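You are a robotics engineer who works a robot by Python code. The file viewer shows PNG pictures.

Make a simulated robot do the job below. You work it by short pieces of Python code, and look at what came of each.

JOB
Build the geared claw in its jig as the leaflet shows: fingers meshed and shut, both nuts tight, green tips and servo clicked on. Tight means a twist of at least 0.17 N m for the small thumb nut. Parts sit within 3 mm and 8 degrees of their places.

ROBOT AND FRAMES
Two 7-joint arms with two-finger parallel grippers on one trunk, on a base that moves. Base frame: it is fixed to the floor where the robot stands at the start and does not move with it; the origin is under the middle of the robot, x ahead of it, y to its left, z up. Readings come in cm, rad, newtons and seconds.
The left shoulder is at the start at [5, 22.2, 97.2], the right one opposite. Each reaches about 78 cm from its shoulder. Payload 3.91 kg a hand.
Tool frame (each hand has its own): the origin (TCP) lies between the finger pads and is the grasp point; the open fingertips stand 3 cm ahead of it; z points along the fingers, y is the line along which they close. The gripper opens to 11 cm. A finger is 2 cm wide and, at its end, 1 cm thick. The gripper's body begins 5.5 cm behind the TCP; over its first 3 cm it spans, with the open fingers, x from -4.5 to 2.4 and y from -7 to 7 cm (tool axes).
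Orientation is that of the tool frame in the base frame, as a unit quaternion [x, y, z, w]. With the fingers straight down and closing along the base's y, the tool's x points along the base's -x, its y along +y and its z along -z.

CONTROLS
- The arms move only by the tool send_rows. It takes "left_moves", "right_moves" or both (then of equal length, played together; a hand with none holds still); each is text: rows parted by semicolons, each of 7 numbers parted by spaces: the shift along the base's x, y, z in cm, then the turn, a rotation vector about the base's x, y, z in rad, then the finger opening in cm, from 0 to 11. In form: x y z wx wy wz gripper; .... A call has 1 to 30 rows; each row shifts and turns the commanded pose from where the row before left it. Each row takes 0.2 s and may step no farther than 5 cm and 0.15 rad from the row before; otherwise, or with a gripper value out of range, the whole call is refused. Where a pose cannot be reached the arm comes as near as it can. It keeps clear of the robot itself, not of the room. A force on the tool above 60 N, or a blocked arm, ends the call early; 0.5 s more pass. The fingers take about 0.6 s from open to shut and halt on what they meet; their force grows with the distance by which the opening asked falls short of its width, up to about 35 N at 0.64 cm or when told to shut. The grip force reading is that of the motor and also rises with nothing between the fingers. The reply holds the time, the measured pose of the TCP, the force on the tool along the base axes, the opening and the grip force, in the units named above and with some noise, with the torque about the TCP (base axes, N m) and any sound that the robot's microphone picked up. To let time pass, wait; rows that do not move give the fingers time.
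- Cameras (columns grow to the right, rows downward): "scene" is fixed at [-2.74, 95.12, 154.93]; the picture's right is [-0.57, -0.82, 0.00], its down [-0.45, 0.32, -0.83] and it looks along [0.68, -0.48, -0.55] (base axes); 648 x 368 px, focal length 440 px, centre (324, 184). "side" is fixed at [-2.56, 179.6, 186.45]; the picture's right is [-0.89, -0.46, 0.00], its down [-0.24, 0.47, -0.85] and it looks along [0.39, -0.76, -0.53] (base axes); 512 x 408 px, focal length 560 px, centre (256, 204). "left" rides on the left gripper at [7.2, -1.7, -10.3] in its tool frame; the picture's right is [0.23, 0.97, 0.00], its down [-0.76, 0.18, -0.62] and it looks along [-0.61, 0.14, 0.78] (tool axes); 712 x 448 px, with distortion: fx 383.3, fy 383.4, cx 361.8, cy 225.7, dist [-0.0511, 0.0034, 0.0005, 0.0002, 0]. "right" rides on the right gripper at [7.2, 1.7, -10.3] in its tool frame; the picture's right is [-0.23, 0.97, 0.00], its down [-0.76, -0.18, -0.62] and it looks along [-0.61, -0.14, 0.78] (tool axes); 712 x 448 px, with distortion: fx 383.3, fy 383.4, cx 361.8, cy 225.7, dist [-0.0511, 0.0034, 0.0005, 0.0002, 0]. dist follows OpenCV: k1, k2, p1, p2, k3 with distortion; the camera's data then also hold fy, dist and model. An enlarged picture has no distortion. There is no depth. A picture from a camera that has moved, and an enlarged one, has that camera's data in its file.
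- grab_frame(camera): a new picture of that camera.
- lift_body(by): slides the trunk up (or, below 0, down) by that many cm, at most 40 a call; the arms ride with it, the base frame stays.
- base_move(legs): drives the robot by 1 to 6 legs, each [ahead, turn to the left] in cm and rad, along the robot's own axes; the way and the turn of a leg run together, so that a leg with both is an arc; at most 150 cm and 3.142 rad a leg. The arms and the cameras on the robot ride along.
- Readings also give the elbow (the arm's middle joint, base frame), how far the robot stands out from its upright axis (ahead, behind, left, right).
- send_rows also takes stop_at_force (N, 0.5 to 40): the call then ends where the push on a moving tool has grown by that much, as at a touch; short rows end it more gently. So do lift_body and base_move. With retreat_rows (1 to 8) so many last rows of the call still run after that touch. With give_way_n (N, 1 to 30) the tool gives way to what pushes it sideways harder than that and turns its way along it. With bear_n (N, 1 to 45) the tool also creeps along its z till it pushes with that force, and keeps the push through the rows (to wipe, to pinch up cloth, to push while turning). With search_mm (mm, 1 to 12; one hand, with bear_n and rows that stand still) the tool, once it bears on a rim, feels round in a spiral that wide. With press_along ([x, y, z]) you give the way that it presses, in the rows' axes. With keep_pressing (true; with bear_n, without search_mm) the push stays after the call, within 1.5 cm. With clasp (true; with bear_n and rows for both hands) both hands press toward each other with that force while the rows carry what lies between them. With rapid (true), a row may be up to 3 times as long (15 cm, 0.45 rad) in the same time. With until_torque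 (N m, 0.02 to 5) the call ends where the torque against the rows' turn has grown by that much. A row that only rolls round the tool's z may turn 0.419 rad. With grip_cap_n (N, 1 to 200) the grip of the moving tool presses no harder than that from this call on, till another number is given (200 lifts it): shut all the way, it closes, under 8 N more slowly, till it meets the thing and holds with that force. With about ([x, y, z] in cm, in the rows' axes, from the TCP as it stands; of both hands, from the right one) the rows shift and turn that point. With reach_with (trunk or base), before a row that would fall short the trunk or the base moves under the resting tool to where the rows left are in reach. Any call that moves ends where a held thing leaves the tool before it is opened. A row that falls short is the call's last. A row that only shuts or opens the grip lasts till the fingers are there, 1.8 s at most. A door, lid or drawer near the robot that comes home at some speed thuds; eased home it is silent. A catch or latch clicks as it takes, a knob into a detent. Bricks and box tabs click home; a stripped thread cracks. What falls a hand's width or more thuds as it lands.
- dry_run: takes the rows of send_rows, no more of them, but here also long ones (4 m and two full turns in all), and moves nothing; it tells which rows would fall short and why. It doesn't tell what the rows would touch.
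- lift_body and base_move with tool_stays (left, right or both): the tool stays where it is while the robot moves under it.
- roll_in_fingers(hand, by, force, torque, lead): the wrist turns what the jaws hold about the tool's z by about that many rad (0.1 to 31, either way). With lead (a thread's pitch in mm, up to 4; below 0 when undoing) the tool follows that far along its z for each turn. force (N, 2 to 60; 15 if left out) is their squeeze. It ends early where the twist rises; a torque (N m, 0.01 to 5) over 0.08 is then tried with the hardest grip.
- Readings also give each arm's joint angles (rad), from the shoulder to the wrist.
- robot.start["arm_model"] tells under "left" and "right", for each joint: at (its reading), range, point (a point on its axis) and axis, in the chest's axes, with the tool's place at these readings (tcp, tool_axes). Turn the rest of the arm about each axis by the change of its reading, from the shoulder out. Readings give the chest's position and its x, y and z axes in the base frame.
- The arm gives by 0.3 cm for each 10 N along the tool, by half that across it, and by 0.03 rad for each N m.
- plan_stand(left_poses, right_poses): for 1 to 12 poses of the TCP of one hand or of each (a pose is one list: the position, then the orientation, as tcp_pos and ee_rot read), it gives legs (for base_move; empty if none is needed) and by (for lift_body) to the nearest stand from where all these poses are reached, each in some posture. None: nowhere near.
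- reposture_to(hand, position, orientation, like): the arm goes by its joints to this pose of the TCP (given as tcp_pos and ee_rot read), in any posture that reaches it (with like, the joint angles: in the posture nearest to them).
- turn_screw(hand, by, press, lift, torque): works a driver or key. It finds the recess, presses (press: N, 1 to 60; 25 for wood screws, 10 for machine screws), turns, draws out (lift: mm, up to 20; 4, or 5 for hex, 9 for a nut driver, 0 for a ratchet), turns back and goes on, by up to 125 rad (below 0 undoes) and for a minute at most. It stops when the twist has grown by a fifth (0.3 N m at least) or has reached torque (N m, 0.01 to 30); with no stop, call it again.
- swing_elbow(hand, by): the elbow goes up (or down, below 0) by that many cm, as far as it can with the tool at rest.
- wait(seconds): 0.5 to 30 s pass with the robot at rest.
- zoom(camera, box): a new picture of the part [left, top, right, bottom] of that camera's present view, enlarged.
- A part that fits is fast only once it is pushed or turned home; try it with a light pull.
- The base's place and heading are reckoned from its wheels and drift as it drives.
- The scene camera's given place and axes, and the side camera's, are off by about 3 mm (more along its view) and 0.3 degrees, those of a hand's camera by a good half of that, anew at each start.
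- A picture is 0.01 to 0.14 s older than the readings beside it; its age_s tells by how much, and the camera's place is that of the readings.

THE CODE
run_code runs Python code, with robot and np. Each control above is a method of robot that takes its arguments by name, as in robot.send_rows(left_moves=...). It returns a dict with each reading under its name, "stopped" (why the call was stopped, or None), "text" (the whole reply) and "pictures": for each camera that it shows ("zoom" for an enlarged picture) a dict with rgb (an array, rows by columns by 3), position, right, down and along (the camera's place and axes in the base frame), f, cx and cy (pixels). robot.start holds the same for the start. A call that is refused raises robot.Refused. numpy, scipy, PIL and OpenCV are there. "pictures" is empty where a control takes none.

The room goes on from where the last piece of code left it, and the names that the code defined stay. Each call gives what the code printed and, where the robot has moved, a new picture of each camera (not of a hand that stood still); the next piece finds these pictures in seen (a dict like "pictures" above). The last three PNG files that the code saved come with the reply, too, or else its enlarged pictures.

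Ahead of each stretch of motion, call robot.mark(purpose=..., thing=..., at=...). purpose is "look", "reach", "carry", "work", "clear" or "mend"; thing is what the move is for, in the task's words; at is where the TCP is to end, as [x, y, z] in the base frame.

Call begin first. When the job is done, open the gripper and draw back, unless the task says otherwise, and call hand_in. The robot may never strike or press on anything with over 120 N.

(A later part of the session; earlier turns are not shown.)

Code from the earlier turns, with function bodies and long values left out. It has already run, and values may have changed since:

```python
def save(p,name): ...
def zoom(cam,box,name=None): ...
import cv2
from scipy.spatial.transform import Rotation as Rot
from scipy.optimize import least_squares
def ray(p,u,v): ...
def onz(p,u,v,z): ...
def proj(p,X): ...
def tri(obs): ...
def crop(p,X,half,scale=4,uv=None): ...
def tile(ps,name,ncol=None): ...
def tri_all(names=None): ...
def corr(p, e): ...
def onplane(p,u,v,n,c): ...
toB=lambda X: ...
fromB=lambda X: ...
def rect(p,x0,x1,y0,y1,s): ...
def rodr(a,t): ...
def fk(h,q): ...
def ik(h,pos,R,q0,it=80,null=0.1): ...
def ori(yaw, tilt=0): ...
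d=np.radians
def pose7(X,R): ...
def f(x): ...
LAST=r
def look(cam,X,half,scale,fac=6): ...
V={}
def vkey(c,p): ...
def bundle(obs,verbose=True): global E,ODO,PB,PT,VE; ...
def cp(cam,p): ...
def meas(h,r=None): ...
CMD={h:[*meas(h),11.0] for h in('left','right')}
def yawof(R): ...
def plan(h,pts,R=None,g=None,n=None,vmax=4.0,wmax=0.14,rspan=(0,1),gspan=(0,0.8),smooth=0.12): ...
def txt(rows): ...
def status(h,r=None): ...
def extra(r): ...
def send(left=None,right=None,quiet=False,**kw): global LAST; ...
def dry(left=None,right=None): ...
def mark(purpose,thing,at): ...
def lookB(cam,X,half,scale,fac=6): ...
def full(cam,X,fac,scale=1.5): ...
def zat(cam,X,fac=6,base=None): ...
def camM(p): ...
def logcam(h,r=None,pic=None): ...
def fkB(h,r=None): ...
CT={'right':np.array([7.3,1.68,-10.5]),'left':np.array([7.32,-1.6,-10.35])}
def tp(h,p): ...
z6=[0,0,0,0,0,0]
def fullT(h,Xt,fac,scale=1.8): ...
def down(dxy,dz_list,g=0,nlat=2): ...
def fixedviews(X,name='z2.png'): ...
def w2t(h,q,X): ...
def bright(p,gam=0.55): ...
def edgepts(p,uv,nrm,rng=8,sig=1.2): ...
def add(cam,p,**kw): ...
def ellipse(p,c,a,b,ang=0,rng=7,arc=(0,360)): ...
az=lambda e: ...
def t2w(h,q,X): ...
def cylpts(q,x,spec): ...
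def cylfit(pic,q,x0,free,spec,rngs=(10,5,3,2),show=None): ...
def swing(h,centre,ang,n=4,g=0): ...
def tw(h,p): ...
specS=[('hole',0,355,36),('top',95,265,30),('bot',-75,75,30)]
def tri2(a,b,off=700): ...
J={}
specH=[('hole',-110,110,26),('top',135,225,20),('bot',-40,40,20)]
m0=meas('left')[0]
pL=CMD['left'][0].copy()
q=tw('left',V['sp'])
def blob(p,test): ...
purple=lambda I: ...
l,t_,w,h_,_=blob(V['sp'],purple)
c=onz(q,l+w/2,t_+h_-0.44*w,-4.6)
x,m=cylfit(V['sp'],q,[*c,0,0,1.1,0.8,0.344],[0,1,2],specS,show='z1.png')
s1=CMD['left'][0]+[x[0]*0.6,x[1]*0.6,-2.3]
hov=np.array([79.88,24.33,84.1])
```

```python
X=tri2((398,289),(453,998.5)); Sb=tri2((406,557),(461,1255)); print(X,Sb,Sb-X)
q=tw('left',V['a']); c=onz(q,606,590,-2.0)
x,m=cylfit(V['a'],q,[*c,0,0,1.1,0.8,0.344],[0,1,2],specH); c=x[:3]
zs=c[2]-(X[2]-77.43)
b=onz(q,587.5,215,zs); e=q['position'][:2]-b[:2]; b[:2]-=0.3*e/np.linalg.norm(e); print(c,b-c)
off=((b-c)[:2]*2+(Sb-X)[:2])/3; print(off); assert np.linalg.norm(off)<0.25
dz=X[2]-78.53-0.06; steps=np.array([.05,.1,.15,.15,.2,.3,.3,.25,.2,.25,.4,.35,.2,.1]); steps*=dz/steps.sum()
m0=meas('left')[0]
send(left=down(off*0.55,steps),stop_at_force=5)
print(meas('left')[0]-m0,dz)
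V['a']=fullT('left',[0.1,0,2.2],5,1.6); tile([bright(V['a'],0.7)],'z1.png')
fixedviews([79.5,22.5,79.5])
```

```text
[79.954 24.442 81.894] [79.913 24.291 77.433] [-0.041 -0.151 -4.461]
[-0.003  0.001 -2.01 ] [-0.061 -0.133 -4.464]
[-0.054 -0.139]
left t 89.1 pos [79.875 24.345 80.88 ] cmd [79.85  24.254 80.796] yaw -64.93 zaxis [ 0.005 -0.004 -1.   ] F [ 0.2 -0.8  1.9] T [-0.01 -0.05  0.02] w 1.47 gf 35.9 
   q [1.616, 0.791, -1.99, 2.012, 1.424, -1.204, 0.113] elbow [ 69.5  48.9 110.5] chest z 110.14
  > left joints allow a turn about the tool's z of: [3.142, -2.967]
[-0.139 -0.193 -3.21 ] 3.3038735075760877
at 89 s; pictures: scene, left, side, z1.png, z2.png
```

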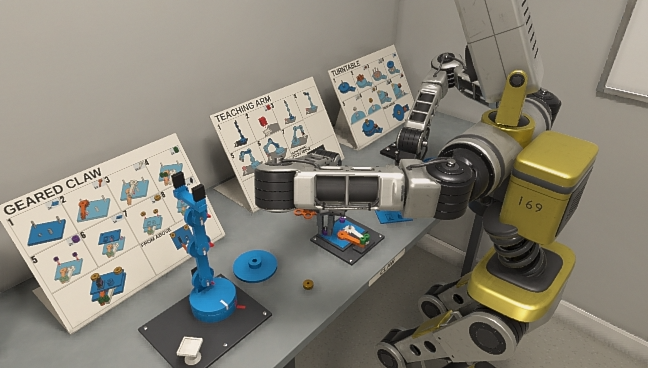

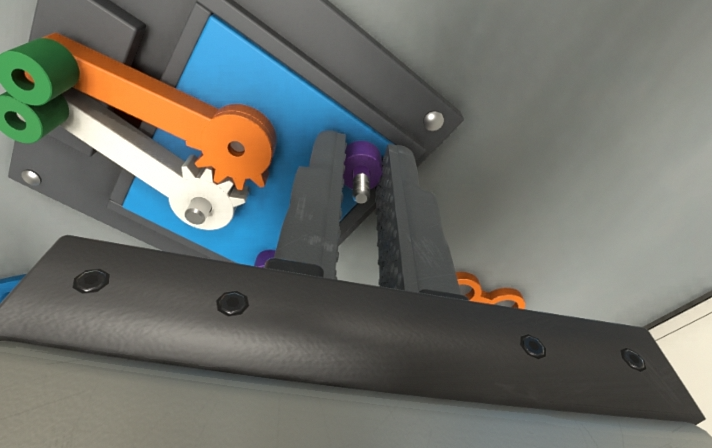

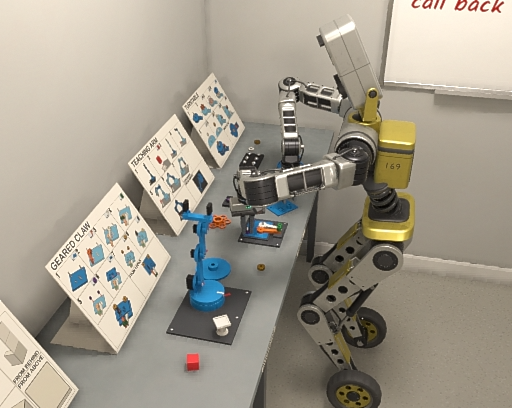

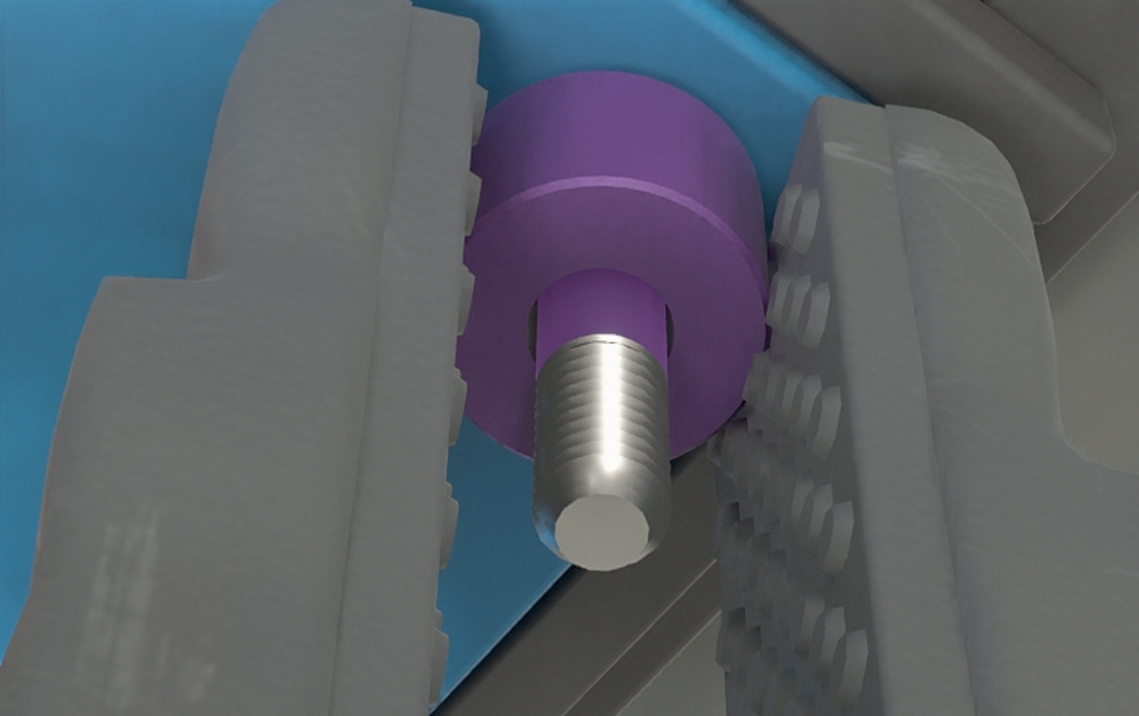

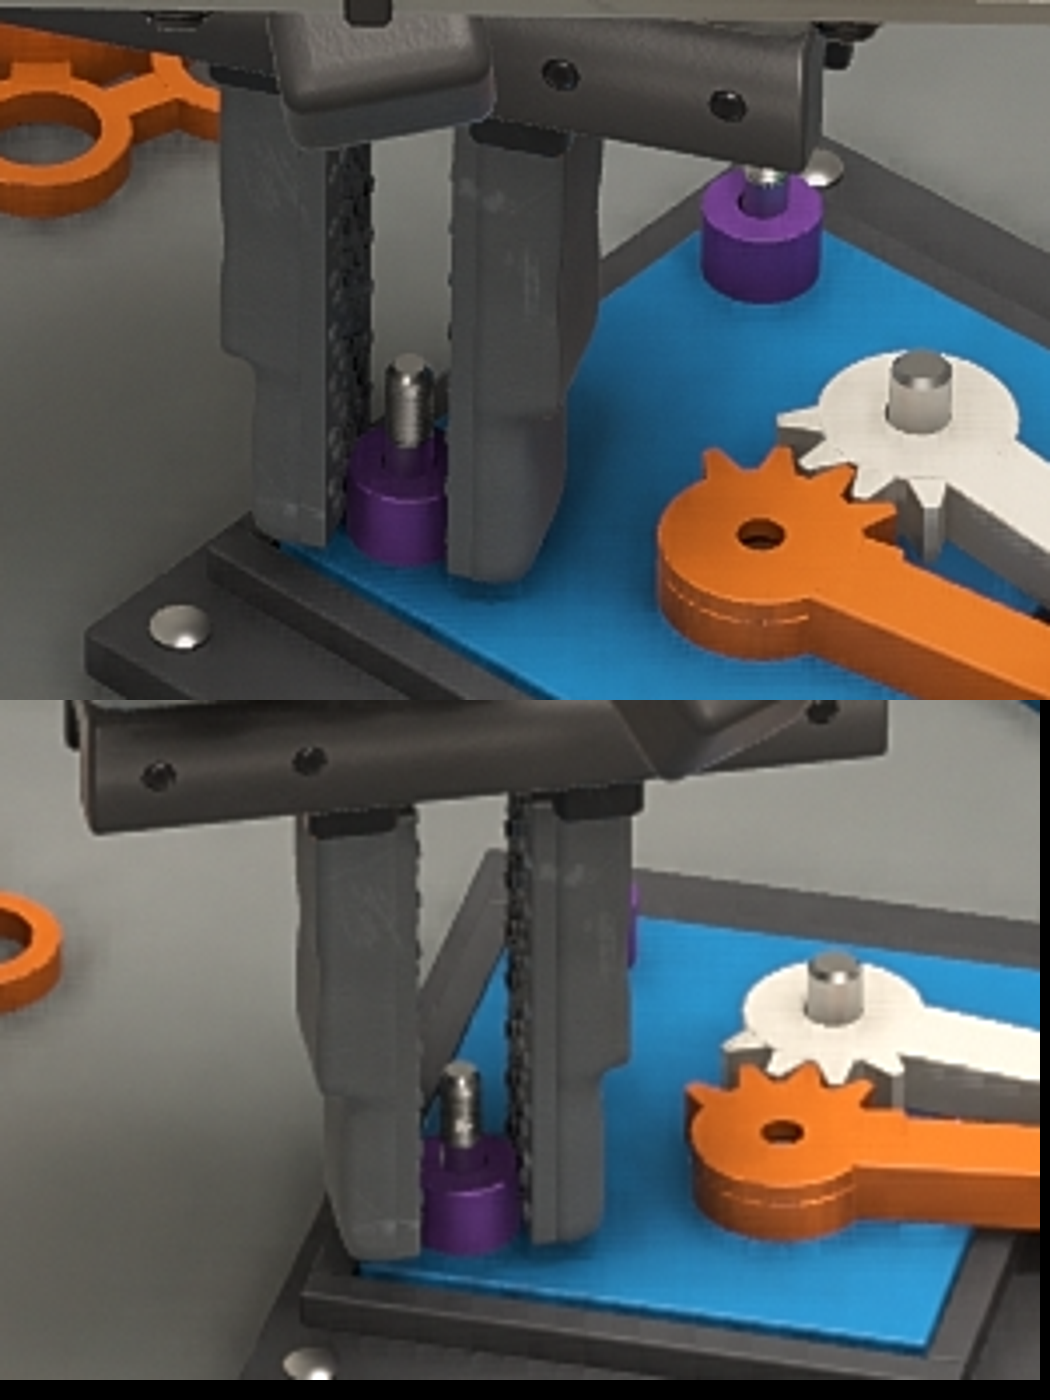

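```python
J['sL']=tri2((409,362),(459,1069)); J['long']=tri2((921.5,366),(835,962)); J['h']=tri2((760.5,534),(782,1131.5))
print({k:J[k] for k in['sL','long','h']})
fixedviews([72,20.5,78.5])
V['cv']=fullT('right',[-1.2,1.8,5.5],2.3); save(V['cv'],'z1.png')
```

```text
{'sL': array([79.927, 24.283, 80.128]), 'long': array([75.727, 19.075, 79.236]), 'h': array([75.726, 22.273, 78.422])}
at 89 s; pictures: z2.png, z1.png
```

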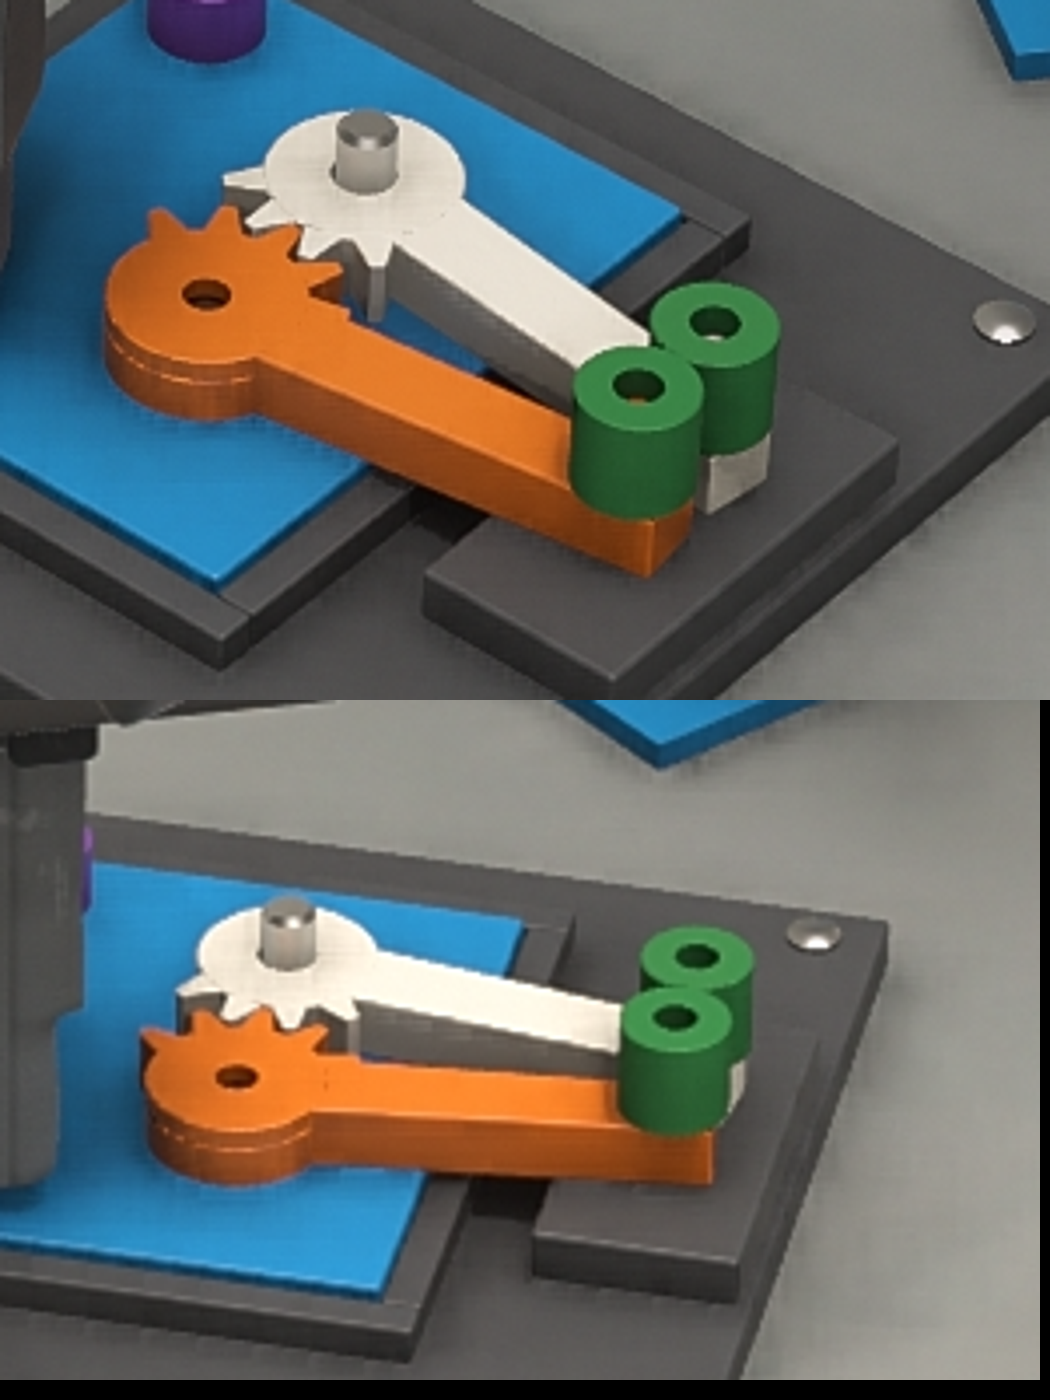

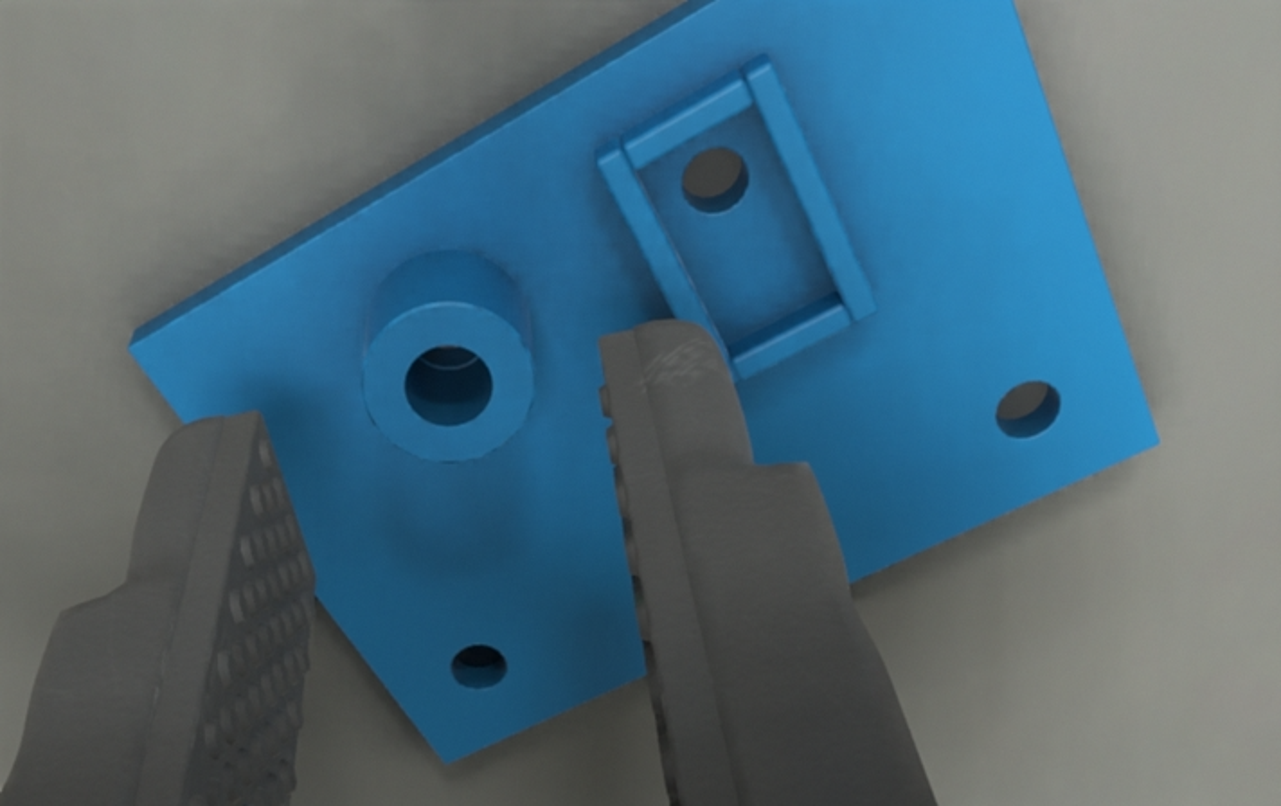

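```python
J['tA']=tri2((638.5,386),(676,1018)); J['tB']=tri2((715.5,323),(697,956)); print(J['tA'],J['tB'])
CT['right']=np.array([7.27,1.66,-10.42])
q=tw('right',V['cv'])
uL=ellipse(V['cv'],(1028,409),34,27,-30,4)[0]; uR=ellipse(V['cv'],(479,666.5),28,21,0,4)[0]; uB=ellipse(V['cv'],(448.5,385),44,40,0,4)[0]; uS=ellipse(V['cv'],(715.5,180),34,32,-40,4)[0]
z=least_squares(lambda z:np.linalg.norm(onz(q,*uL,z[0])-onz(q,*uR,z[0]))-7.2,[-5.8]).x[0]
cL,cR,cS,cB=onz(q,*uL,z),onz(q,*uR,z),onz(q,*uS,z),onz(q,*uB,z+1.4); print(z,cL,cR,cS,cB)
eb=(cL-cR)/7.2; ea=np.array([eb[1],-eb[0],0]); inC=lambda X:np.array([(X-cS)@ea,(X-cS)@eb])
print('rel. servo hole',inC(cL),inC(cR),inC(cB),'pocket inner',[inC(onz(q,*uv,z+0.3)) for uv in [(635,171),(755,103),(842,301),(733,359)]],'boss r',np.linalg.norm(onz(q,363,380,z+1.4)-onz(q,534,380,z+1.4))/2)
pL=CMD['left'][0].copy()
mark('clear','purple spacer',pL+[0,0,3.5])
send(left=[z6+[2.8]],quiet=True)
nL=PB['nutL'].copy(); print(nL); nL[2]=79.4
cb=CMD['right'][0]+[cB[0]*.6,cB[1]*.6,z+3.47]
n=10
ll=plan('left',[pL+[0,0,4.3],nL+[1,-2.2,6],nL+[0,0,2.6]],ori(d(-50)),3.8,n=n,rspan=(0.2,0.8),smooth=0.08)
rr=plan('right',[cb],g=2.3,n=n)
mark('reach','blue cover plate',cb)
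send(left=ll,right=rr,quiet=True)
send(right=[z6+[0]]); status('left')
V['cv2']=fullT('right',[-1.5,2.2,3.4],1.9); save(V['cv2'],'z1.png')
V['nl']=fullT('left',[0,0,4.9],3.5,1.6); save(V['nl'],'z2.png')
```

```text
[69.561 21.447 79.917] [69.599 19.838 79.902]
-5.641283353335164 [ 6.478  1.692 -5.641] [ 2.016 -3.96  -5.641] [ 1.939  2.725 -5.641] [-0.04   0.208 -4.241]
rel. servo hole [4.203 2.002] [ 4.203 -5.198] [ 0.006 -3.202] pocket inner [array([-0.614, -0.653]), array([-0.617,  0.659]), array([1.749, 0.645]), array([ 1.774, -0.629])] boss r 0.8773797291226145
[71.184 40.285 77.21 ]
right t 92.6 pos [69.641  3.168 79.94 ] cmd [69.647  3.247 80.079] yaw -55.69 zaxis [-0.002  0.001 -1.   ] F [-0.2  0.5  0.1] T [-0.03 -0.02 -0.03] w 1.66 gf 34.7 
   q [1.597, 0.316, -2.035, 2.147, -1.81, 1.176, -0.3] elbow [ 75.7 -22.6 110.5] chest z 110.55
  > left_mean force: [-0.08, 0.04, -0.02]
  > right_mean force: [-0.08, 0.09, -0.23]
  > right joints allow a turn about the tool's z of: [3.665, -2.793]
left t 92.6 pos [71.276 40.579 81.94 ] cmd [71.184 40.285 82.   ] yaw -50.33 zaxis [ 0.006  0.001 -1.   ] F [ 0.2  0.1 -0.7] T [-0.   -0.05 -0.02] w 3.78 gf 0.0 
   q [1.648, 1.504, -2.042, 2.271, 1.311, -1.267, -0.07] elbow [ 51.   58.9 109.9] chest z 110.55
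at 93 s; pictures: scene, right, left, side, z1.png, z2.png
```

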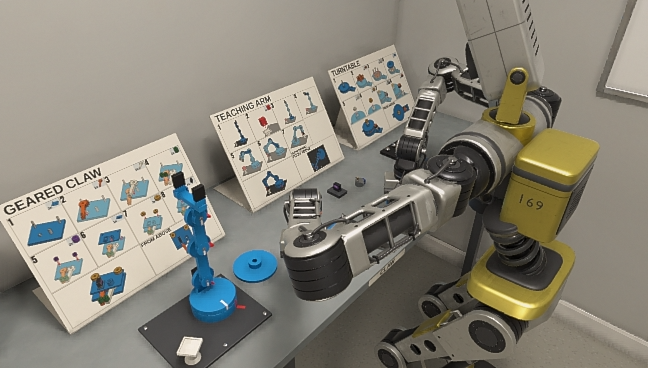

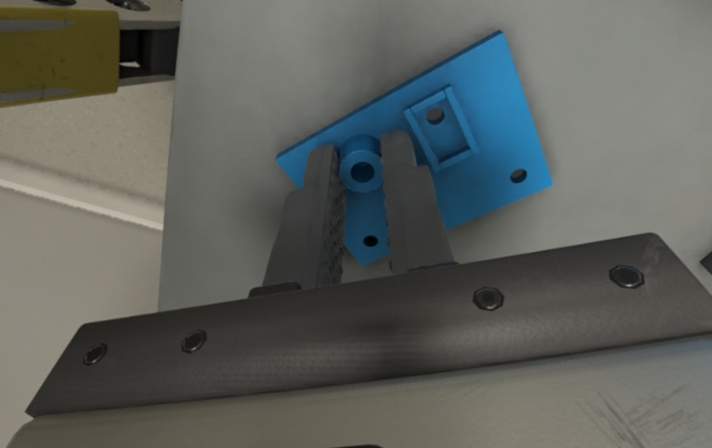

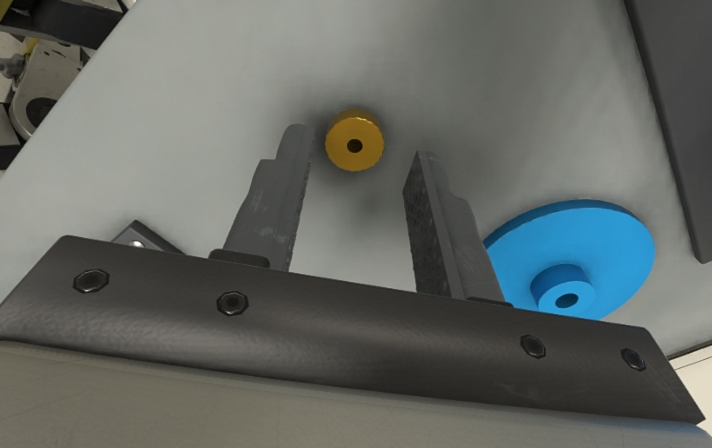

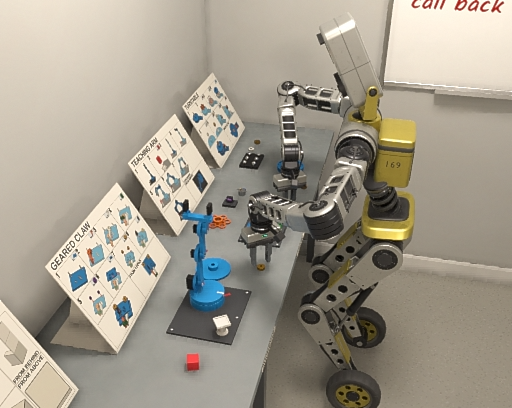

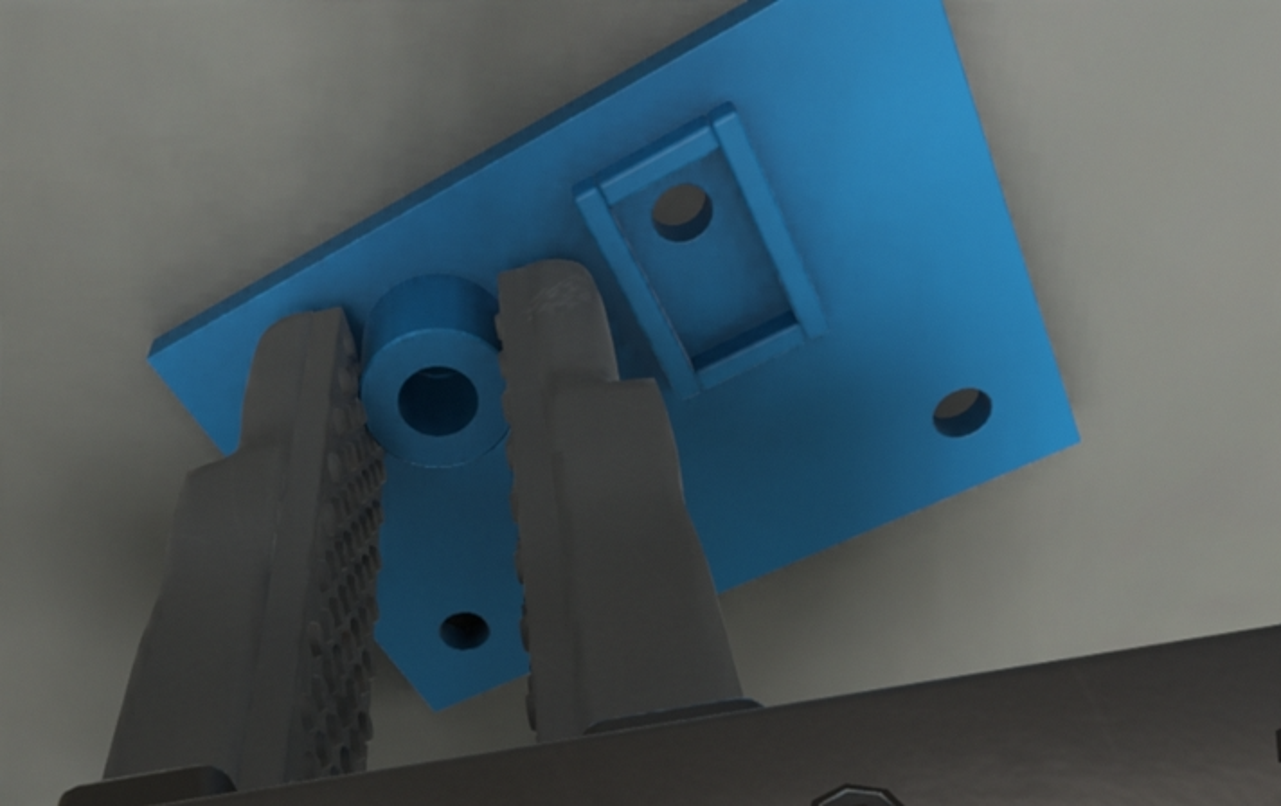

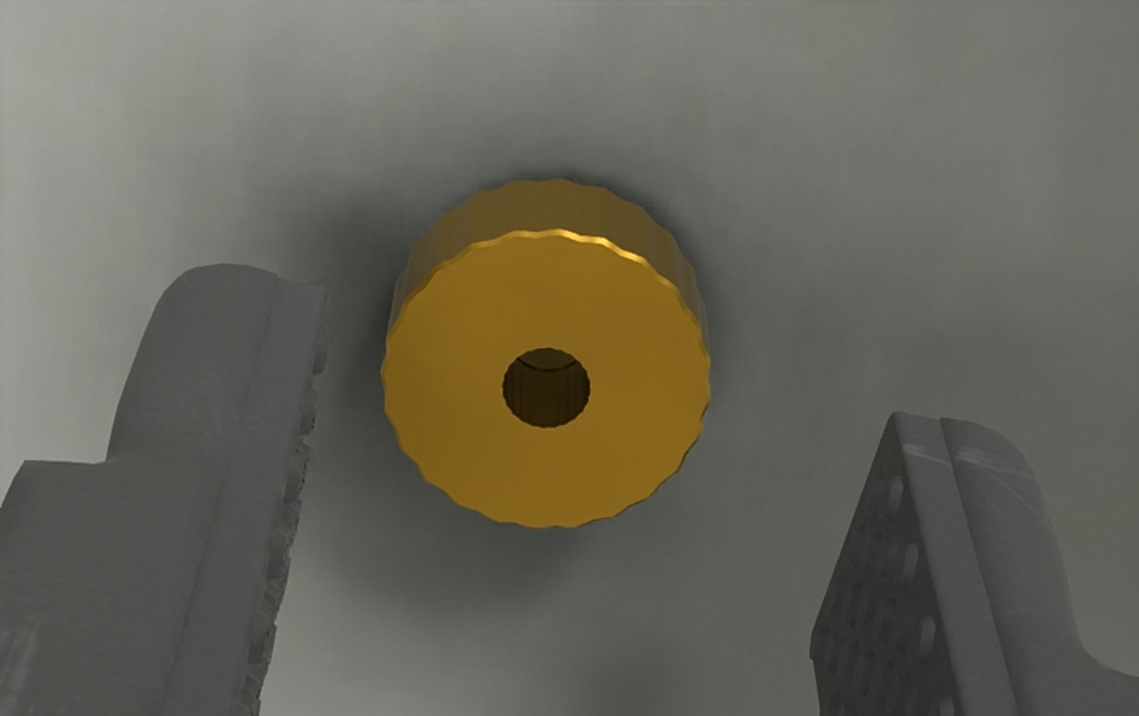

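```python
def cover_in_hand(pic,guess=None):
    q=tw('right',pic); R=meas('right')[1]; out=[]
    for k,(rad) in enumerate([0.35,0.35,0.34,0.45]):
        if guess: uv=np.array(guess[k],float); X=onz(q,*uv,-3.5+1.4*(k==3))
        else: X=R@CVT[k]
        x,m=cylfit(pic,q,[*X,0,0,0.4,1,rad],[0,1,7],[('hole',0,350,36)],rngs=(5,3,2)); out.append((proj(q,x[:3]),x[7],m))
    uv=[o[0] for o in out]
    Mdl=np.array([[4.2,5.2,0],[4.2,-2,0],[0,3.2,0],[0,0,1.4]])
    def rs(y): return (proj(q,y[:3]+Rot.from_euler('zyx',y[3:]).apply(Mdl))-uv).ravel()
    s=least_squares(rs,[0,0,-3.5,yawof(R)+d(17),0,0]); y=s.x
    print('cover',y[:3],'yaw,tilts',np.degrees(y[3:]),'res',abs(s.fun).max().round(2),'radii',[round(o[1],3) for o in out])
    return y,y[:3]+Rot.from_euler('zyx',y[3:]).apply(Mdl)
y,Pm=cover_in_hand(V['cv2'],[(962,412),(465,631),(682,212.5),(438,401)]); CVT=Pm@meas('right')[1]
JY=0.002
Rp=Rot.from_euler('z',JY-y[3]).as_matrix()@CMD['right'][1]
hov=np.array([75.75,19.05,85.05])-Rp@[CVT[3][0],CVT[3][1],0]
pR=CMD['right'][0].copy()
mark('carry','blue cover plate',hov-[0,0,2.3])
send(right=plan('right',[pR+[0,0,5],[71.5,8,87.6],hov+[-0.7,-1.8,2.3],hov+[0,0,1.4],hov],Rp,vmax=2.8,rspan=(0.12,0.8),smooth=0.06))
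V['cv3']=fullT('right',[-1.5,2.2,3.4],1.9); y,Pm=cover_in_hand(V['cv3'])
V['a']=crop(zoom('right',[190,0,620,271]),None,(356,224),2,uv=(356,224)); save(V['a'],'z1.png')
fixedviews([77,20.5,80])
```

```text
cover [ 0.005  0.079 -3.416] yaw,tilts [-38.374   0.179   0.081] res 0.23 radii [np.float64(0.358), np.float64(0.354), np.float64(0.343), np.float64(0.454)]
right t 95.5 pos [75.855 19.077 84.94 ] cmd [75.786 18.984 85.05 ] yaw -17.04 zaxis [-0.002  0.001 -1.   ] F [-0.  -0.1  0. ] T [-0.02  0.03  0.01] w 1.66 gf 34.3 
   q [1.609, -0.147, -1.824, 1.513, -1.515, 1.314, -1.197] elbow [ 76.2  -8.8 111.1] chest z 110.55
  > right joints allow a turn about the tool's z of: [4.189, -1.745]
cover [-0.038  0.064 -3.426] yaw,tilts [0.292 0.264 0.084] res 0.08 radii [np.float64(0.358), np.float64(0.359), np.float64(0.338), np.float64(0.451)]
at 95 s; pictures: scene, right, side, z1.png, z2.png
```

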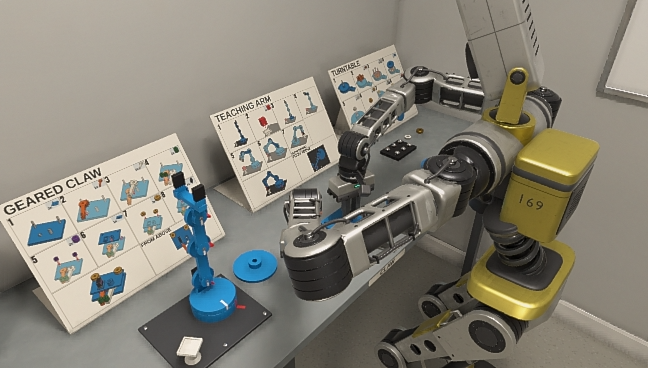

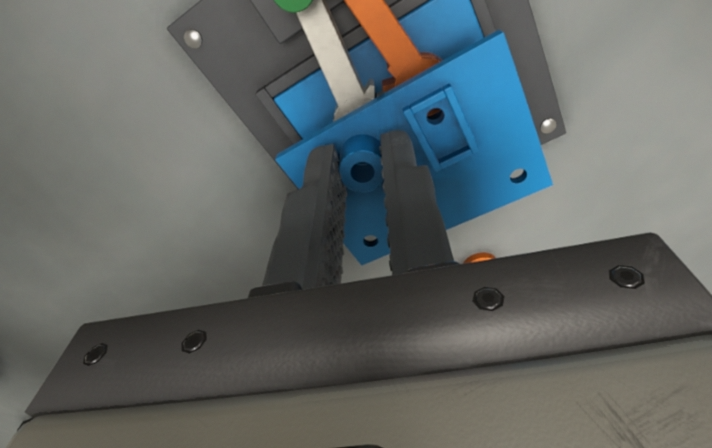

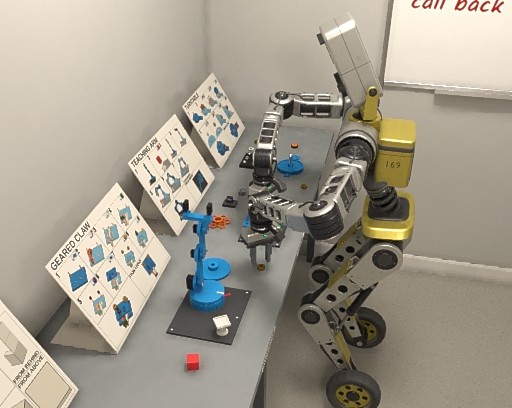

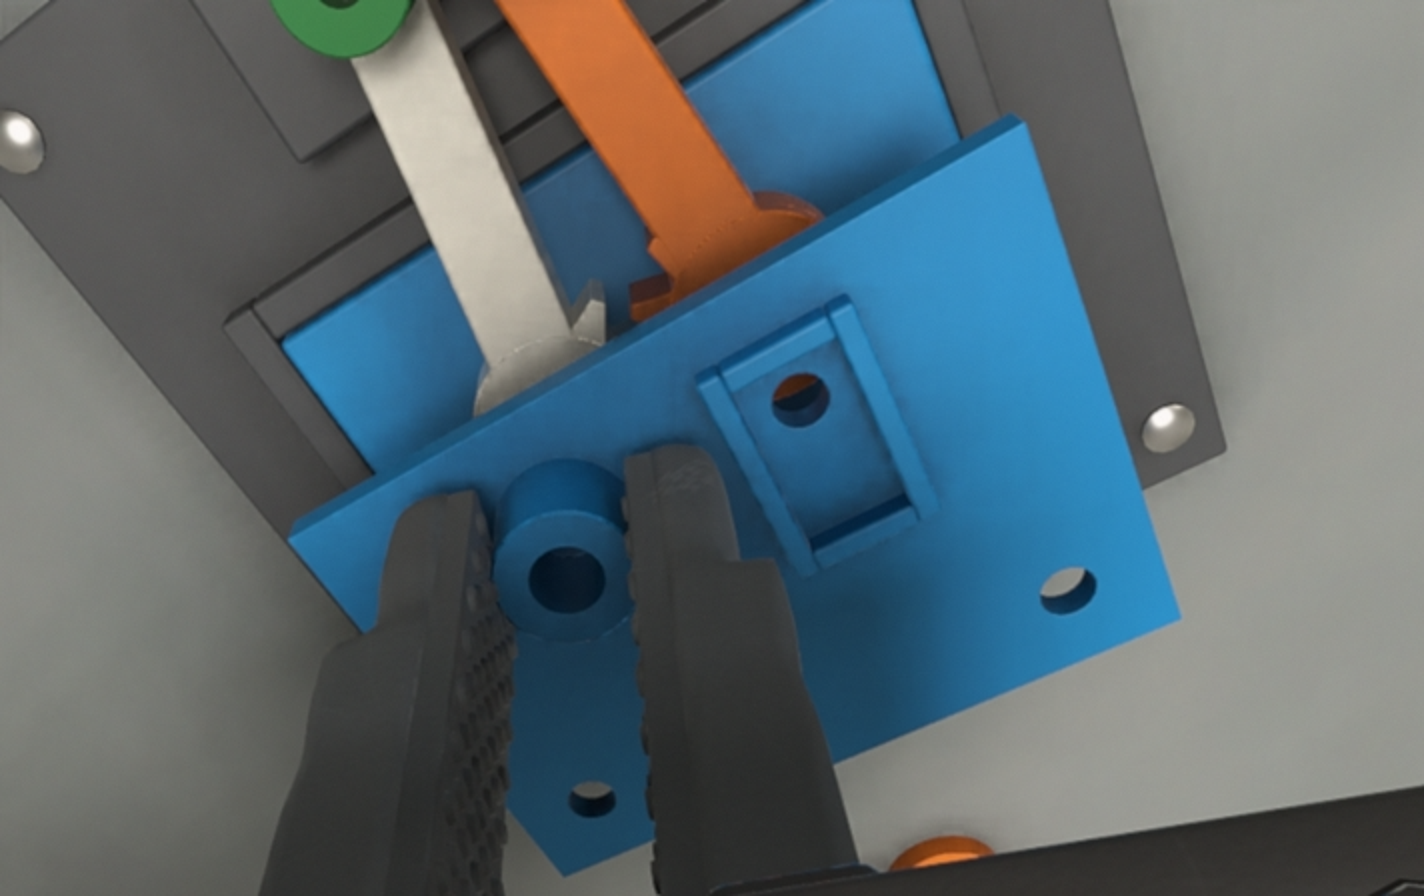

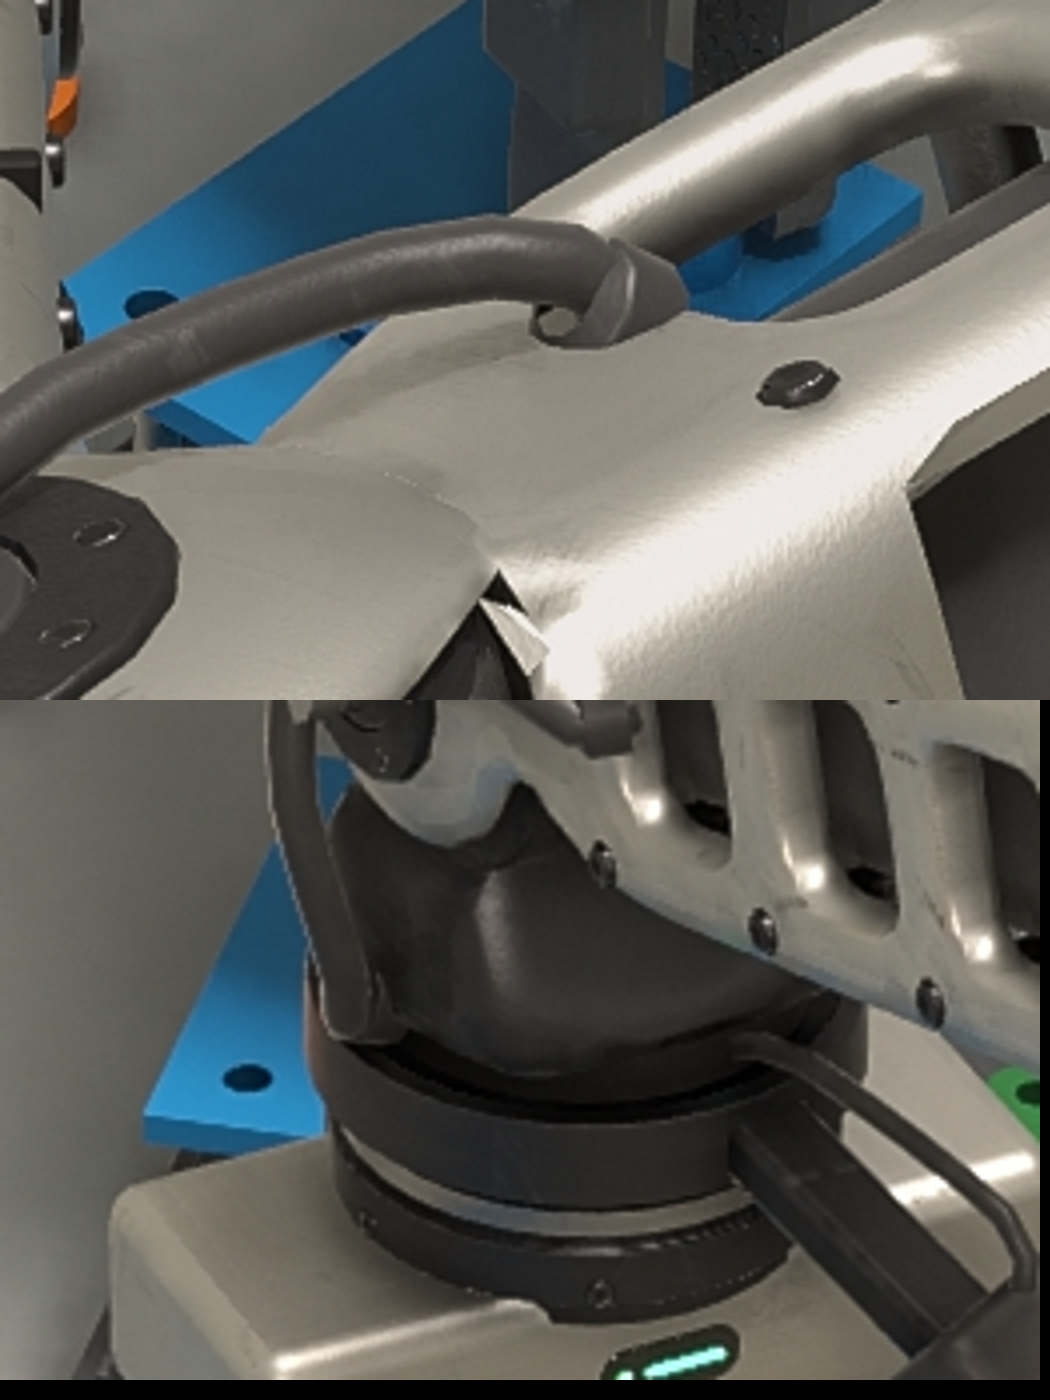

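```python
X=tri2((153,305),(247.5,1078)); print('hole L',X,J['sL']-X)
q=tw('right',V['a'])
pts=[(PB['rivFR'],(18,143)),(PB['rivBL'],(1168,428)),(PB['blkBR'],(301,161))]
def rs(y): return np.concatenate([proj(q,y[:3]+Rot.from_euler('z',y[3]).apply(P_-J['long']))-uv for P_,uv in pts])
s=least_squares(rs,[0,0,-5.7,0]); print('long pin rel TCP',s.x,s.fun.round(1))
Rz=Rot.from_euler('z',s.x[3]); sL=s.x[:3]+Rz.apply(J['sL']-J['long']); print('stud L - hole L',sL-Pm[0],'pin - boss',s.x[:3]-Pm[3])
zp=s.x[2]-1.8
A_,B_,C_,D_,E_=[onz(q,*uv,zp) for uv in [(281,344),(811,0),(374,471),(912,0),(960,140)]]
print('plate yaw',np.degrees(np.arctan2(-(B_-A_)[0],(B_-A_)[1])),np.degrees(np.arctan2((C_-A_)[1],(C_-A_)[0])),'width',(D_-A_)[1],'mid b',(A_[1]+C_[1]+D_[1]+E_[1])/4-1.6,'front',A_[0]+2.8)
print('J yaw',np.degrees(np.arctan2(*(J['sL']-J['long'])[1::-1])-np.arctan2(5.2,4.2)))
```

```text
hole L [80.006 24.29  81.352] [-0.079 -0.006 -1.224]
long pin rel TCP [-0.092  0.064 -5.605  0.001] [-1.2 -1.2 -0.3 -0.8  1.4  1.8]
stud L - hole L [-0.035 -0.007 -1.275] pin - boss [-0.06   0.002 -3.579]
plate yaw 0.9105963871298497 0.09388665758134583 width 9.582220605143625 mid b 0.031419212436902155 front -0.06296766210663396
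J yaw 0.04666422692938252
at 95 s; pictures: none, as the robot has not moved
```

```python
m0=meas('right')[0]
send(right=down([-0.025,0.0],[.25,.25,.2,.15,.15,.15,.2,.2,.2,.15,.15,.15,.15,.1]),stop_at_force=3)
print(meas('right')[0]-m0)
V['a']=crop(zoom('right',[190,0,620,271]),None,(356,224),2,uv=(356,224)); save(V['a'],'z1.png')
fixedviews([77,20.5,80])
```

```text
right t 99.0 pos [75.968 18.906 82.64 ] cmd [75.968 18.906 82.64 ] yaw -17.04 zaxis [-0.002  0.001 -1.   ] F [-0.2 -0.8  0.6] T [ 0.01 -0.01  0.02] w 1.66 gf 34.9 
   q [1.569, -0.152, -1.864, 1.501, -1.552, 1.278, -1.196] elbow [ 76.   -8.5 109.9] chest z 110.54
  > right joints allow a turn about the tool's z of: [4.189, -1.745]
  > stopped in row 14 (right hand): the force on the tool changed by as much as was asked; the commanded pose now lies on the row's line, as far along as the tool got
  STOPPED: stopped in row 14 (right hand): the force on the tool changed by as much as was asked; the commanded pose now lies on the row's line, as far along as the tool got
[ 0.113 -0.171 -2.3  ]
at 99 s; pictures: scene, right, side, z1.png, z2.png
```

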